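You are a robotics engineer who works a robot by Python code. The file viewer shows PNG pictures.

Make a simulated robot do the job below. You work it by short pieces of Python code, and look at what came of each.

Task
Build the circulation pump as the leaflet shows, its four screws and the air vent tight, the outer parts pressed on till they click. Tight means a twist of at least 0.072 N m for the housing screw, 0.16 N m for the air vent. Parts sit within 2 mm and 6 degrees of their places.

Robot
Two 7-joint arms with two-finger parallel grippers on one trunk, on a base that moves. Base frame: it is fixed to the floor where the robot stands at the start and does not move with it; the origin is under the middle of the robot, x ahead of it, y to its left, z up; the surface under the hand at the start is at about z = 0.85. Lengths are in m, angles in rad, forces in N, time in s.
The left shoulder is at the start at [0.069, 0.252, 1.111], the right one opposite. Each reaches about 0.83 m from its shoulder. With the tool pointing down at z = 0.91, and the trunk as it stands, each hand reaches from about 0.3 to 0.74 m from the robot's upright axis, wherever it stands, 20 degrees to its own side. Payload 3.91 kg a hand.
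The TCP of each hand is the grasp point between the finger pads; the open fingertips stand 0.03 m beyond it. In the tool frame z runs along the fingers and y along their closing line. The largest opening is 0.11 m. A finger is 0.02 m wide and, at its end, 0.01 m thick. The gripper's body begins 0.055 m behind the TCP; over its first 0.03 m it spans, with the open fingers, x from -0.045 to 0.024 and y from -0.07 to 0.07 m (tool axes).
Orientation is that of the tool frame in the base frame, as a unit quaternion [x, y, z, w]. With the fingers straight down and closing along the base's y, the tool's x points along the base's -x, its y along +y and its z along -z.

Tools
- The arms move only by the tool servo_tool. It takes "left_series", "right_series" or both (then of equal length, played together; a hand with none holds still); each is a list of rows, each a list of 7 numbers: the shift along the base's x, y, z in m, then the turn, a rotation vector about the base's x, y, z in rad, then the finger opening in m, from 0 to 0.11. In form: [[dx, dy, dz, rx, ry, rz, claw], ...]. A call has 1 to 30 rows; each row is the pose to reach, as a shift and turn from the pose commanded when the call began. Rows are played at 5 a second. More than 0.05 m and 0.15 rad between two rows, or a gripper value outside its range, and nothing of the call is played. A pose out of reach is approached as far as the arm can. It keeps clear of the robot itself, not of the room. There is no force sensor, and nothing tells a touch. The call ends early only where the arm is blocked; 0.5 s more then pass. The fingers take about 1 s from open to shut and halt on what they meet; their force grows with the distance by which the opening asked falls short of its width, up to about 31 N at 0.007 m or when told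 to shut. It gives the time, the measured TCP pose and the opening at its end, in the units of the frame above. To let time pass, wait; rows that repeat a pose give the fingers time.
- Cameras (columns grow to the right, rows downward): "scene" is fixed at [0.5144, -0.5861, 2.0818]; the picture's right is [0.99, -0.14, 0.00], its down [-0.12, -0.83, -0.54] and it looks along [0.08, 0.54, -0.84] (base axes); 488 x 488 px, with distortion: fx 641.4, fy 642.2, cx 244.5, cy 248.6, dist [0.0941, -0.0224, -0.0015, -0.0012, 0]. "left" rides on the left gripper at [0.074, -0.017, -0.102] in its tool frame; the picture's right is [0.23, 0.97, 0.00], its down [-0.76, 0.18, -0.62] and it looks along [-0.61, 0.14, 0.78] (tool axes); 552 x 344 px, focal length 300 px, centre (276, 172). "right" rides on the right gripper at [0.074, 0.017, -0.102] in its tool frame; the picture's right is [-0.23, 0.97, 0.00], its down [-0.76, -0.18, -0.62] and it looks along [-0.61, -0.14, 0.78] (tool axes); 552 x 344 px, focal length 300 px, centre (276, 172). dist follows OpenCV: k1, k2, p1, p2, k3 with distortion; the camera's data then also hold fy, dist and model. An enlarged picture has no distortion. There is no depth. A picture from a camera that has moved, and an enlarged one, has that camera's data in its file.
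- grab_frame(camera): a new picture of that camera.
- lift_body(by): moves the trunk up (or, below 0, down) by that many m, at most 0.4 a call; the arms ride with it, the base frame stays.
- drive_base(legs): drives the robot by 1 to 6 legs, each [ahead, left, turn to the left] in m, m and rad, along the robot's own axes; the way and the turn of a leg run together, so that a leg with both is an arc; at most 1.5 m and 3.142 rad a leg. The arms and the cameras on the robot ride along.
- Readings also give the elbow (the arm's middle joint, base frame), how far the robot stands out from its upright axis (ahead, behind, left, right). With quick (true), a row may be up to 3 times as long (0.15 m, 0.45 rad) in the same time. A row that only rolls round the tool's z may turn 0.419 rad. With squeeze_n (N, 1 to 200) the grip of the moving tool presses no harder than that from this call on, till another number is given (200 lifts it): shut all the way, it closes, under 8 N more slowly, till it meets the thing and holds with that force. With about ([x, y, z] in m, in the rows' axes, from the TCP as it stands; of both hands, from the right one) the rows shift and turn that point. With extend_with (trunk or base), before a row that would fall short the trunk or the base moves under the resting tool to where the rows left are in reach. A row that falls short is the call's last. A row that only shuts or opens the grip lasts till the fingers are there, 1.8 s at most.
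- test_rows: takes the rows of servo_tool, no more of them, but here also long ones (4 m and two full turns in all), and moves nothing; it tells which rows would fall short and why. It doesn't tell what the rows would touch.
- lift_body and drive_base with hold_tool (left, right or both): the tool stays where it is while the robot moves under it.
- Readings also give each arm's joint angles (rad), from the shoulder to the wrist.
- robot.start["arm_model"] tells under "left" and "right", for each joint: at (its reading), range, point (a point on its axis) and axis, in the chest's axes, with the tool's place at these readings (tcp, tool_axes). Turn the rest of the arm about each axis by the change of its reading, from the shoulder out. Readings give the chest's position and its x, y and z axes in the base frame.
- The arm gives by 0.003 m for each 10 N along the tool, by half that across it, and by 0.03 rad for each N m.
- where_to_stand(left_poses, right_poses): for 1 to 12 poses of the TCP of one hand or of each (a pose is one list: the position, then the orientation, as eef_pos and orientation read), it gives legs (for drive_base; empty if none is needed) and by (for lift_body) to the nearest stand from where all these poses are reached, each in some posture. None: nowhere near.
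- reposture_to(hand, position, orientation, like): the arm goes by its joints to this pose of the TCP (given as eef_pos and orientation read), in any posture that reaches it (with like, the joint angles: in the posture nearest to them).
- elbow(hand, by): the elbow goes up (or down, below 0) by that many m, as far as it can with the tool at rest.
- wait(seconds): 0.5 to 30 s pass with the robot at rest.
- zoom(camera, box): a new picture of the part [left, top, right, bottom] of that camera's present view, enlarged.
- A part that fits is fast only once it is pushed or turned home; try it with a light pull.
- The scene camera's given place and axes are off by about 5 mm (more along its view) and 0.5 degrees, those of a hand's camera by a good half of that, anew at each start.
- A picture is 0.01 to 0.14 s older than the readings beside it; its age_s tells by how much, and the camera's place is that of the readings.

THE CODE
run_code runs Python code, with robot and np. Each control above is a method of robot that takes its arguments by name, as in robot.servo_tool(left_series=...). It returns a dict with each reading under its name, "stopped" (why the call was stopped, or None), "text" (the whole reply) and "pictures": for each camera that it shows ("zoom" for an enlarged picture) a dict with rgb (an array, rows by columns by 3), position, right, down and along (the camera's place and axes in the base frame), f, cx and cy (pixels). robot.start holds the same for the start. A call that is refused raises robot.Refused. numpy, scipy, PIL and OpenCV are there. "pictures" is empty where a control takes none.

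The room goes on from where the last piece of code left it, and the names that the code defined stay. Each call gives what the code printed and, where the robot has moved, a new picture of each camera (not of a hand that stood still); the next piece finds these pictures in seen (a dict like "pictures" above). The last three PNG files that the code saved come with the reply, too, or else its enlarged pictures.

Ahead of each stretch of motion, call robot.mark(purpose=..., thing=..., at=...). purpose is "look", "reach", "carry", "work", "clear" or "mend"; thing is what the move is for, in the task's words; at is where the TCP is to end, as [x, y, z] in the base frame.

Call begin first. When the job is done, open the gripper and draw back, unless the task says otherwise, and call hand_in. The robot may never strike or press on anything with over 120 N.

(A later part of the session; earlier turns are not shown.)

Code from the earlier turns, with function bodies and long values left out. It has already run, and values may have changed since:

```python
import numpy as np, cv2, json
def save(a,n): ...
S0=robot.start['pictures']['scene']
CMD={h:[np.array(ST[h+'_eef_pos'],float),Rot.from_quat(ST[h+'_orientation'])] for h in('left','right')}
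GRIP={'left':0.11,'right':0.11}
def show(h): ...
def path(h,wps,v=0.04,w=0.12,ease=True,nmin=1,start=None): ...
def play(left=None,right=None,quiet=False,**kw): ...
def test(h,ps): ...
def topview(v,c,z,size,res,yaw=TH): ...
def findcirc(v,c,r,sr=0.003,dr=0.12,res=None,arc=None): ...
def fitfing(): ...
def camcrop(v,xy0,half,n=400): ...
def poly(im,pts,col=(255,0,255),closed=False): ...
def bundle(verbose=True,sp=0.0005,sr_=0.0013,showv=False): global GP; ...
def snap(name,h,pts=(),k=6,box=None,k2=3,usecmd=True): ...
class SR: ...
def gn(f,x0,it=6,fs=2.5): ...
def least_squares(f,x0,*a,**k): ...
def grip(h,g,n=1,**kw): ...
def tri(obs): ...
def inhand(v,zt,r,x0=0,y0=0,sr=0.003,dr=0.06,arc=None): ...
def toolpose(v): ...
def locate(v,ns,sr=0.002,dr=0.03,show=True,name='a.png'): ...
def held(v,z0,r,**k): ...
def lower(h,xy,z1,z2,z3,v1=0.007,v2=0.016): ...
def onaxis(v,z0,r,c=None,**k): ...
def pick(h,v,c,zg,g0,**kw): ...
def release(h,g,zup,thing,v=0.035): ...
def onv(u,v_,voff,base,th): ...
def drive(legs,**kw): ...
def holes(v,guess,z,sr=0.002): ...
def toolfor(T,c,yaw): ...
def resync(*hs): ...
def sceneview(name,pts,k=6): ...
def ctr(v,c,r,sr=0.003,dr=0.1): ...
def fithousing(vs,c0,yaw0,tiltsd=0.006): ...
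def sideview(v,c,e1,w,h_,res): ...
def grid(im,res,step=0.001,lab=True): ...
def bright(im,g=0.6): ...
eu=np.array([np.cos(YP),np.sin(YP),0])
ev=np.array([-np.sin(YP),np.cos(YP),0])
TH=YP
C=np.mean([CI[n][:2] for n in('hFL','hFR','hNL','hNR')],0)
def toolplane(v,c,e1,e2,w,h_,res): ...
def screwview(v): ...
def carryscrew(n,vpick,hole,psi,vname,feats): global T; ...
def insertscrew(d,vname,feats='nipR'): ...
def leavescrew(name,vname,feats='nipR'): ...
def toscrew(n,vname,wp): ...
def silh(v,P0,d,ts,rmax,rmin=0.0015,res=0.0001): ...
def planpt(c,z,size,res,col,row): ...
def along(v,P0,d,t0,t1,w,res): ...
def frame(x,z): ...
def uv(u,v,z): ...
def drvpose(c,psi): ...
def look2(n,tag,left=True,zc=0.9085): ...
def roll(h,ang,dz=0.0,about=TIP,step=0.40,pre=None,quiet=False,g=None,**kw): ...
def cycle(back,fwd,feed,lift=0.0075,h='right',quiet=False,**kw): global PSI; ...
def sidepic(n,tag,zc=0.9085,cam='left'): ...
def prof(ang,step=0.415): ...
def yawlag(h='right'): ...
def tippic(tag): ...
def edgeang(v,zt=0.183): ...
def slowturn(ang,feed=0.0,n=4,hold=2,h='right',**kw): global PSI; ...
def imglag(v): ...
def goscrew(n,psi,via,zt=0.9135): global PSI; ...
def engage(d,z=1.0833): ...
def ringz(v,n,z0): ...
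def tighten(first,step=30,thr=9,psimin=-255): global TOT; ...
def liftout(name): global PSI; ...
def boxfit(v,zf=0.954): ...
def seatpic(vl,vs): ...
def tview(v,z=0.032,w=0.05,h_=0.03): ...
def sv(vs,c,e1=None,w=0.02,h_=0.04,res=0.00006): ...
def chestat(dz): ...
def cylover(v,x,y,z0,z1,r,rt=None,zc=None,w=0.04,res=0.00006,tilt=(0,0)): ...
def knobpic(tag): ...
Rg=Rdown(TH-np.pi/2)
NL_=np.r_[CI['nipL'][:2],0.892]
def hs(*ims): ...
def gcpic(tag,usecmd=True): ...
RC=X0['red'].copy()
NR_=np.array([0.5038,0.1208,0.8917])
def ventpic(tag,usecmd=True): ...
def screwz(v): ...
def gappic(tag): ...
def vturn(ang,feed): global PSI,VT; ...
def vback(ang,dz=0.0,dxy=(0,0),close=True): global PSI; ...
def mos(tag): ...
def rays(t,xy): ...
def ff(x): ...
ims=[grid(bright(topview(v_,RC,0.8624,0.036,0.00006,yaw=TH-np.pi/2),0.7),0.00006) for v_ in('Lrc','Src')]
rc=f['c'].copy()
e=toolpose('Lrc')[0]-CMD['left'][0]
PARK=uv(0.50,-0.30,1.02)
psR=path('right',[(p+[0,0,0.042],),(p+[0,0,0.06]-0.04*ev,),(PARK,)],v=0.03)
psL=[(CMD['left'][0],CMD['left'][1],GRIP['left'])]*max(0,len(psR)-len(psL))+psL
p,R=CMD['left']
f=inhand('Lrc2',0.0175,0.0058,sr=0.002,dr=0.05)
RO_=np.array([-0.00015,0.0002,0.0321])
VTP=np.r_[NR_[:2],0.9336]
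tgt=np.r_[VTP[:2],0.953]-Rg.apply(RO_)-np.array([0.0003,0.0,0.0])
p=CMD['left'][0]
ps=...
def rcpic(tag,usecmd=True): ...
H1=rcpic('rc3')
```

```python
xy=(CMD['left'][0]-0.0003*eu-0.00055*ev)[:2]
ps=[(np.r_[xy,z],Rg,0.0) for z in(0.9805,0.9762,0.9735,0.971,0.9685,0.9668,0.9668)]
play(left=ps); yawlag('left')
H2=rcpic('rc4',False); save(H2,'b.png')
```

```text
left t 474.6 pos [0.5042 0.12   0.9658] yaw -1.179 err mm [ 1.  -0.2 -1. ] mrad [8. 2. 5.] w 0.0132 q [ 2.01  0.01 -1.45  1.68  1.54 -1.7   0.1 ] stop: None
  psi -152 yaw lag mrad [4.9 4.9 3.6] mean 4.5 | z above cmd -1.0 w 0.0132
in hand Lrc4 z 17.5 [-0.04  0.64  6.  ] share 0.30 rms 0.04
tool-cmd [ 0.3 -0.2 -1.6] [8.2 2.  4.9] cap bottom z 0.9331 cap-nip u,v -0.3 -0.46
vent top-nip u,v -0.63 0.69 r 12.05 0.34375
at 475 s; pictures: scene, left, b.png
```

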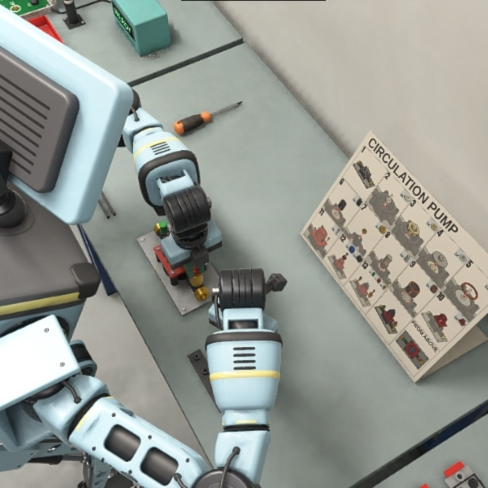

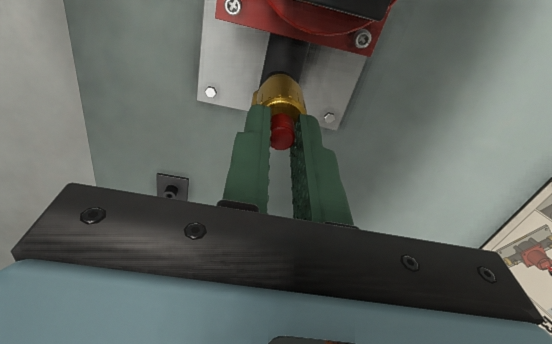

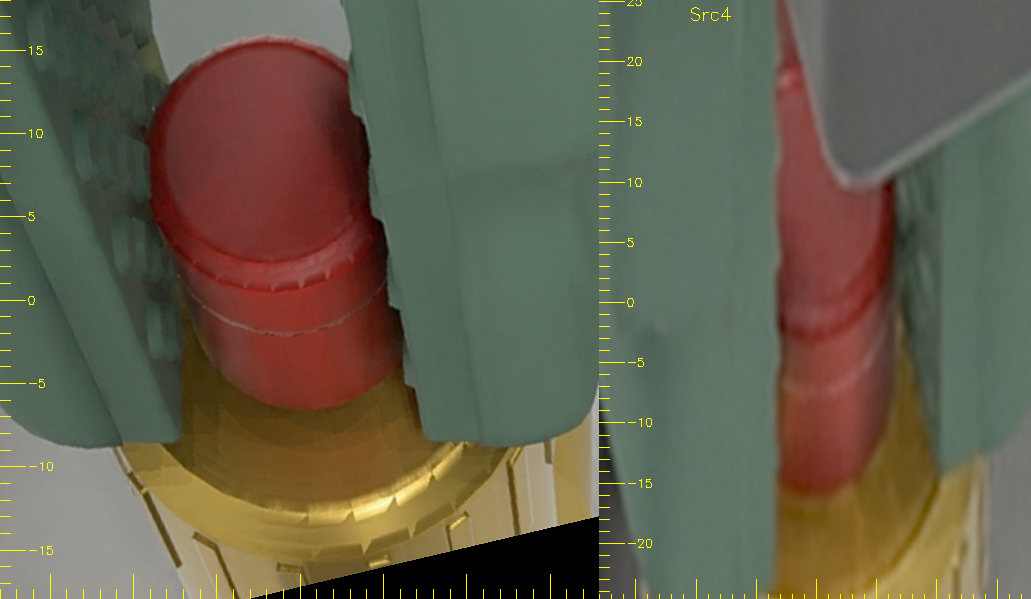

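```python
robot.mark(purpose='work',thing='red cap',at=[xy[0],xy[1],0.964])
ps=[(np.r_[xy,z],Rg,0.0) for z in(0.964,0.961,0.9585,0.9585)]
play(left=ps); yawlag('left')
H3=rcpic('rc5',False); save(hs(H2[:,100:500],H2[:,600:],H3[:,100:500],H3[:,600:]),'c.png')
```

```text
left t 475.6 pos [0.5034 0.1206 0.964 ] yaw -1.179 err mm [0.2 0.4 5.5] mrad [ 5. -3.  5.] w 0.0132 q [ 2.01  0.01 -1.45  1.69  1.54 -1.7   0.1 ] stop: None
  psi -152 yaw lag mrad [5.1 4.9 4.5] mean 4.8 | z above cmd 6.3 w 0.0132
in hand Lrc5 z 17.5 [-0.07  0.61  6.02] share 0.33 rms 0.04
tool-cmd [0.4 0.2 5.9] [ 5.7 -3.5  5. ] cap bottom z 0.9323 cap-nip u,v 0.01 -0.27
vent top-nip u,v -0.16 0.33 r 11.8 0.4375
at 476 s; pictures: scene, c.png
```

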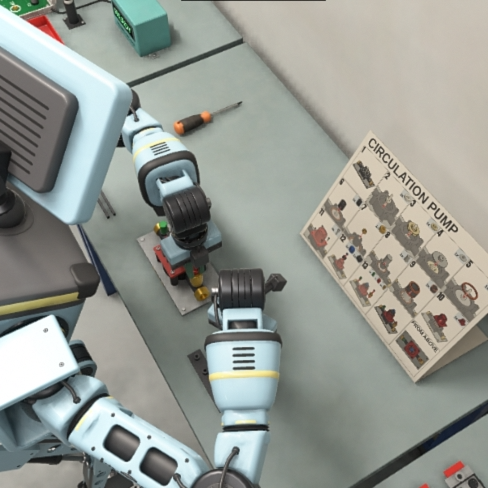

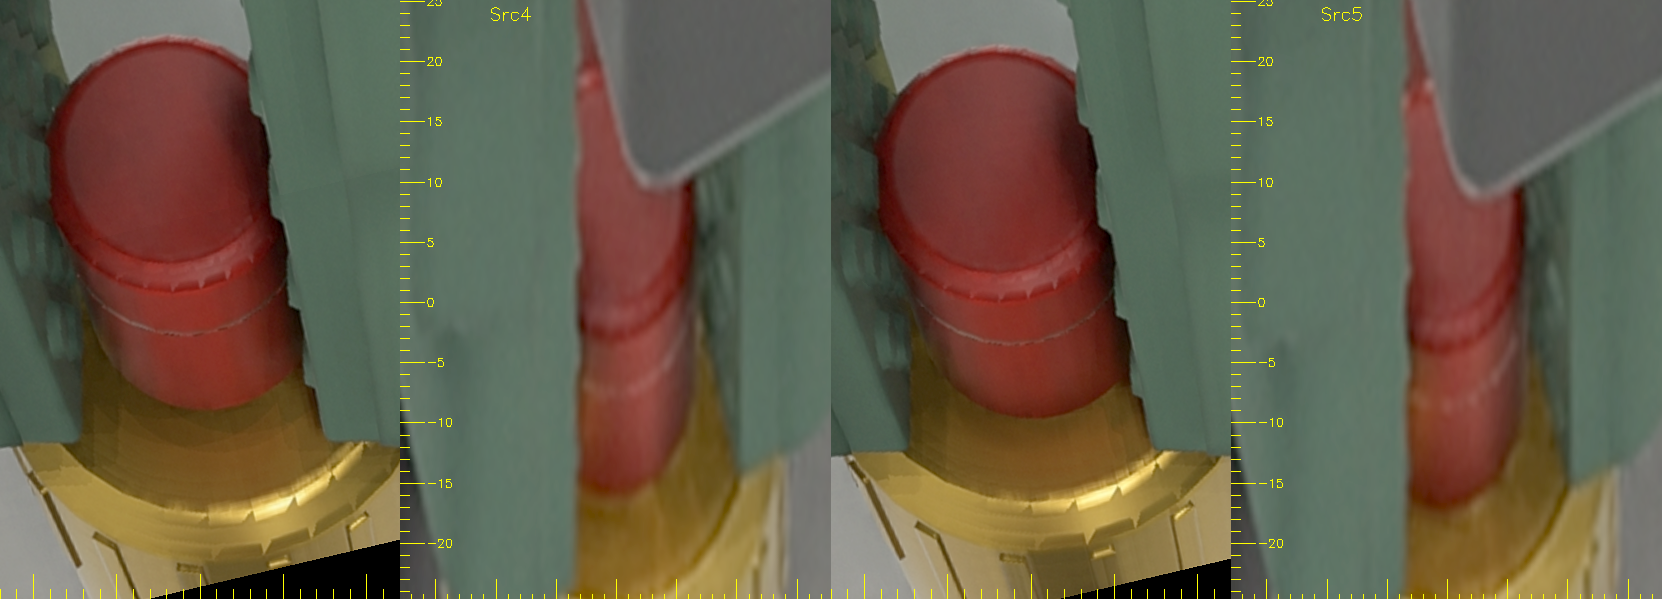

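```python
ps=[(np.r_[xy,z],Rg,0.0) for z in(0.9625,0.9658,0.9677,0.9677)]
play(left=ps); yawlag('left')
H4=rcpic('rc6',False); save(hs(H3[:,100:500],H3[:,600:],H4[:,100:500],H4[:,600:]),'a.png')
```

```text
left t 476.5 pos [0.5036 0.1206 0.9641] yaw -1.179 err mm [ 0.4  0.4 -3.6] mrad [ 4. -1.  5.] w 0.0132 q [ 2.01  0.01 -1.45  1.69  1.54 -1.7   0.1 ] stop: None
  psi -152 yaw lag mrad [4.5 4.9 4.1] mean 4.5 | z above cmd -3.0 w 0.0132
in hand Lrc6 z 17.5 [0.12 0.63 6.12] share 0.31 rms 0.04
tool-cmd [ 0.8  0.6 -3.1] [ 5.8 -0.3  4.7] cap bottom z 0.9325 cap-nip u,v 0.46 -0.02
vent top-nip u,v 0.27 0.35 r 11.95 0.3645833333333333
at 477 s; pictures: scene, a.png
```

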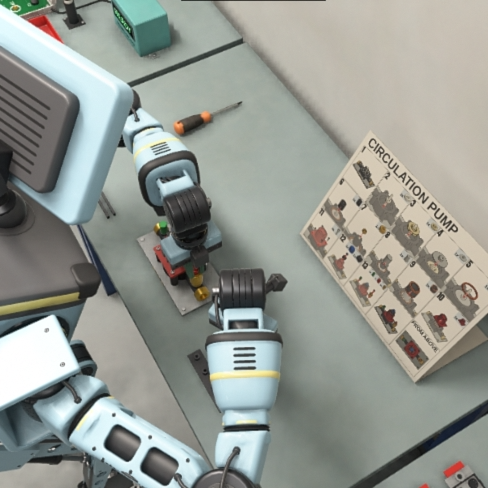

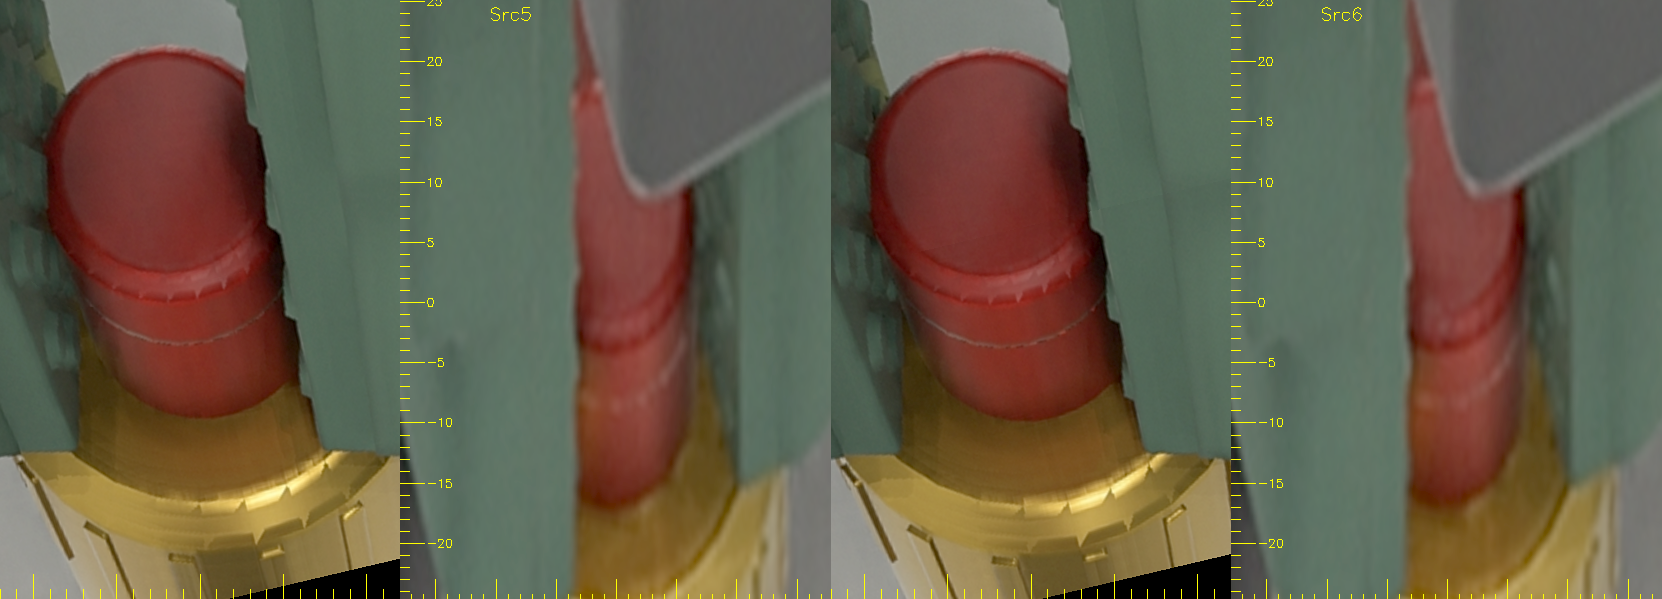

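```python
END=uv(0.55,0.24,1.06)
robot.mark(purpose='clear',thing='red cap',at=list(END))
p1=np.r_[xy,0.9654]; ps=[(p1,Rg,0.018),(p1,Rg,0.028)]
ps+=path('left',[(np.r_[xy,1.005],None,0.032),(uv(0.52,-0.055,1.045),None,0.04),(uv(0.53,0.03,1.06),None,0.05),(END,None,0.06)],v=0.032,start=ps[-1])
print(test('left',ps)); play(left=ps)
z1=robot.zoom(camera='scene',box=[130,205,240,315])['pictures']['zoom']['rgb']
z2=robot.zoom(camera='scene',box=[138,212,219,293])['pictures']['zoom']['rgb']
z3=robot.zoom(camera='scene',box=[160,70,260,170])['pictures']['zoom']['rgb']
save(hs(*[cv2.resize(z,None,fx=1.3,fy=1.3,interpolation=cv2.INTER_CUBIC) for z in(z1,z2,z3)]),'a.png')
save(hs(S0['rgb'],robot.grab_frame(camera='scene')['pictures']['scene']['rgb']),'b.png')
```

```text
every row is in reach
left t 480.3 pos [0.4193 0.4307 1.0596] yaw -1.182 err mm [ 0.4  1.1 -0.4] mrad [-1. -2.  2.] w 0.0601 q [ 2.18  0.91 -1.34  2.02  1.79 -1.83 -0.42] stop: None
at 480 s; pictures: scene, left, a.png, b.png
```

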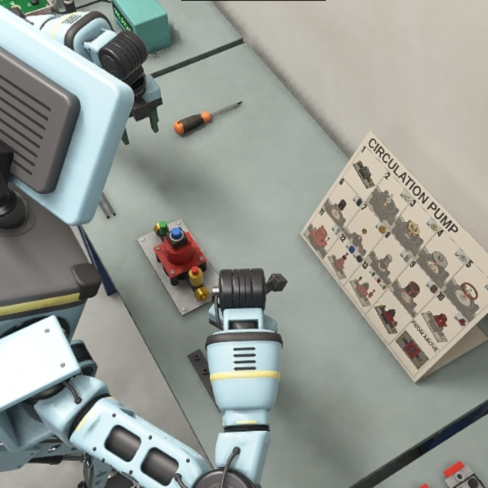

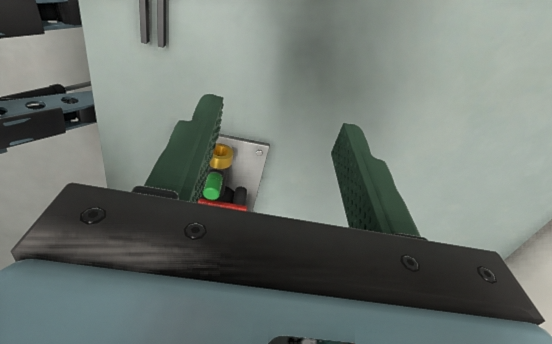

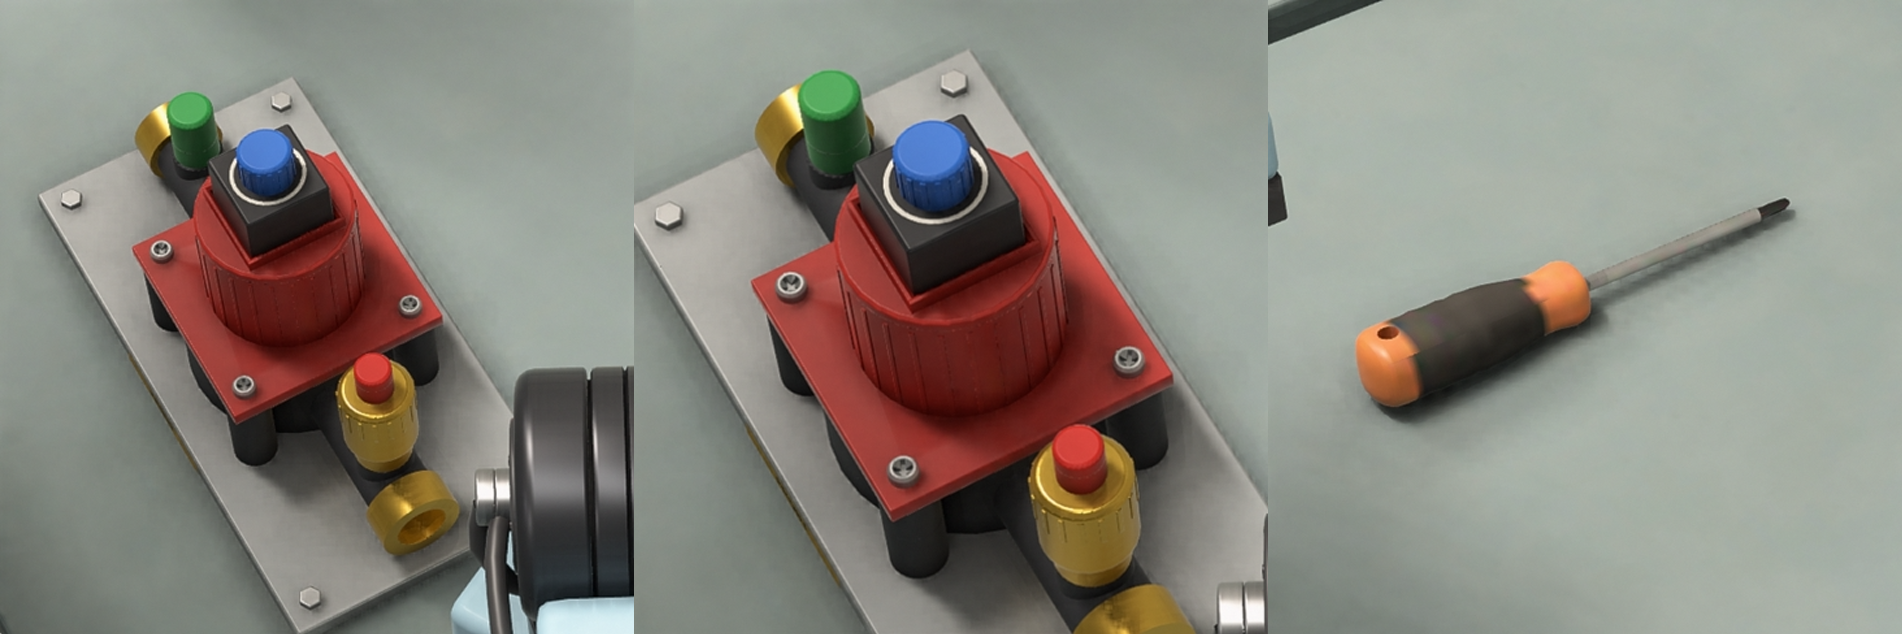

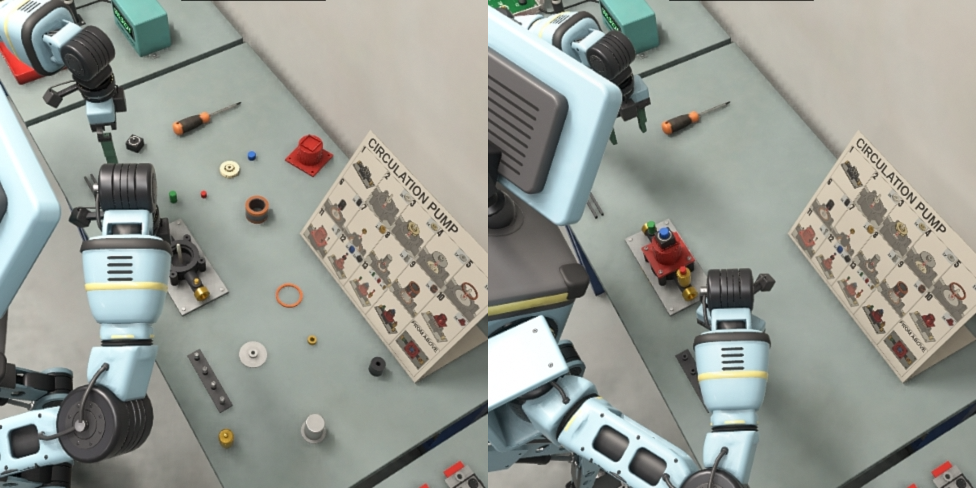

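```python
P={'box ring':(np.r_[C[:2],0.9728],0.01407),'knob':(np.r_[C[:2],0.9877],0.0088),'green cap':(np.r_[NL_[:2],0.920],0.0074),'vent':(np.r_[NR_[:2],0.9334],0.0118),'red cap':(np.r_[NR_[:2],0.9480],0.0059)}
sceneview('Sfin',[np.r_[C[:2],0.98],np.r_[NL_[:2],0.92],np.r_[NR_[:2],0.94]]); ims=[]
for n,(c,r_) in P.items():
    f=findcirc('Sfin',c,r_,0.0025,0.04); print(n,'offset u,v mm',round((f['c']-c)@eu*1000,2),round((f['c']-c)@ev*1000,2),'r',round(f['r']*1000,2),round(f['share'],2))
    ims.append(grid(bright(topview('Sfin',c,c[2],0.04,0.00012),0.7),0.00012))
save(hs(*ims),'a.png'); show('left'); show('right')
```

```text
box ring offset u,v mm 0.37 0.1 r 14.07 0.75
knob offset u,v mm 0.11 0.51 r 8.79 0.72
green cap offset u,v mm 0.1 -0.22 r 7.6 0.65
vent offset u,v mm -0.66 0.24 r 11.75 0.62
red cap offset u,v mm -0.57 0.3 r 6.01 0.71
left t 480.3 pos [0.4193 0.4307 1.0596] yaw -1.182 err mm [ 0.4  1.1 -0.4] mrad [-1. -2.  2.] w 0.0601 q [ 2.18  0.91 -1.34  2.02  1.79 -1.83 -0.42] stop: None
right t 480.3 pos [ 0.5764 -0.0898  1.0181] yaw -2.268 err mm [ 0.2 -0.4 -1.9] mrad [ 5. -2. -2.] w 0.0359 q [ 2.02  1.19 -1.24  2.24 -1.39  1.81  0.59] stop: None
at 480 s; pictures: a.png
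```

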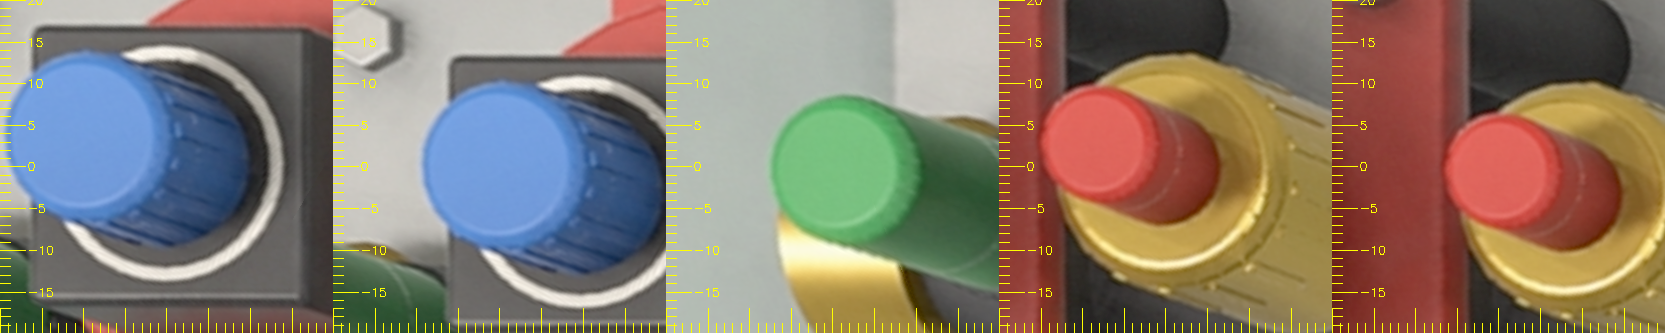

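Request:
hand_in()

```text
Handed in.
```

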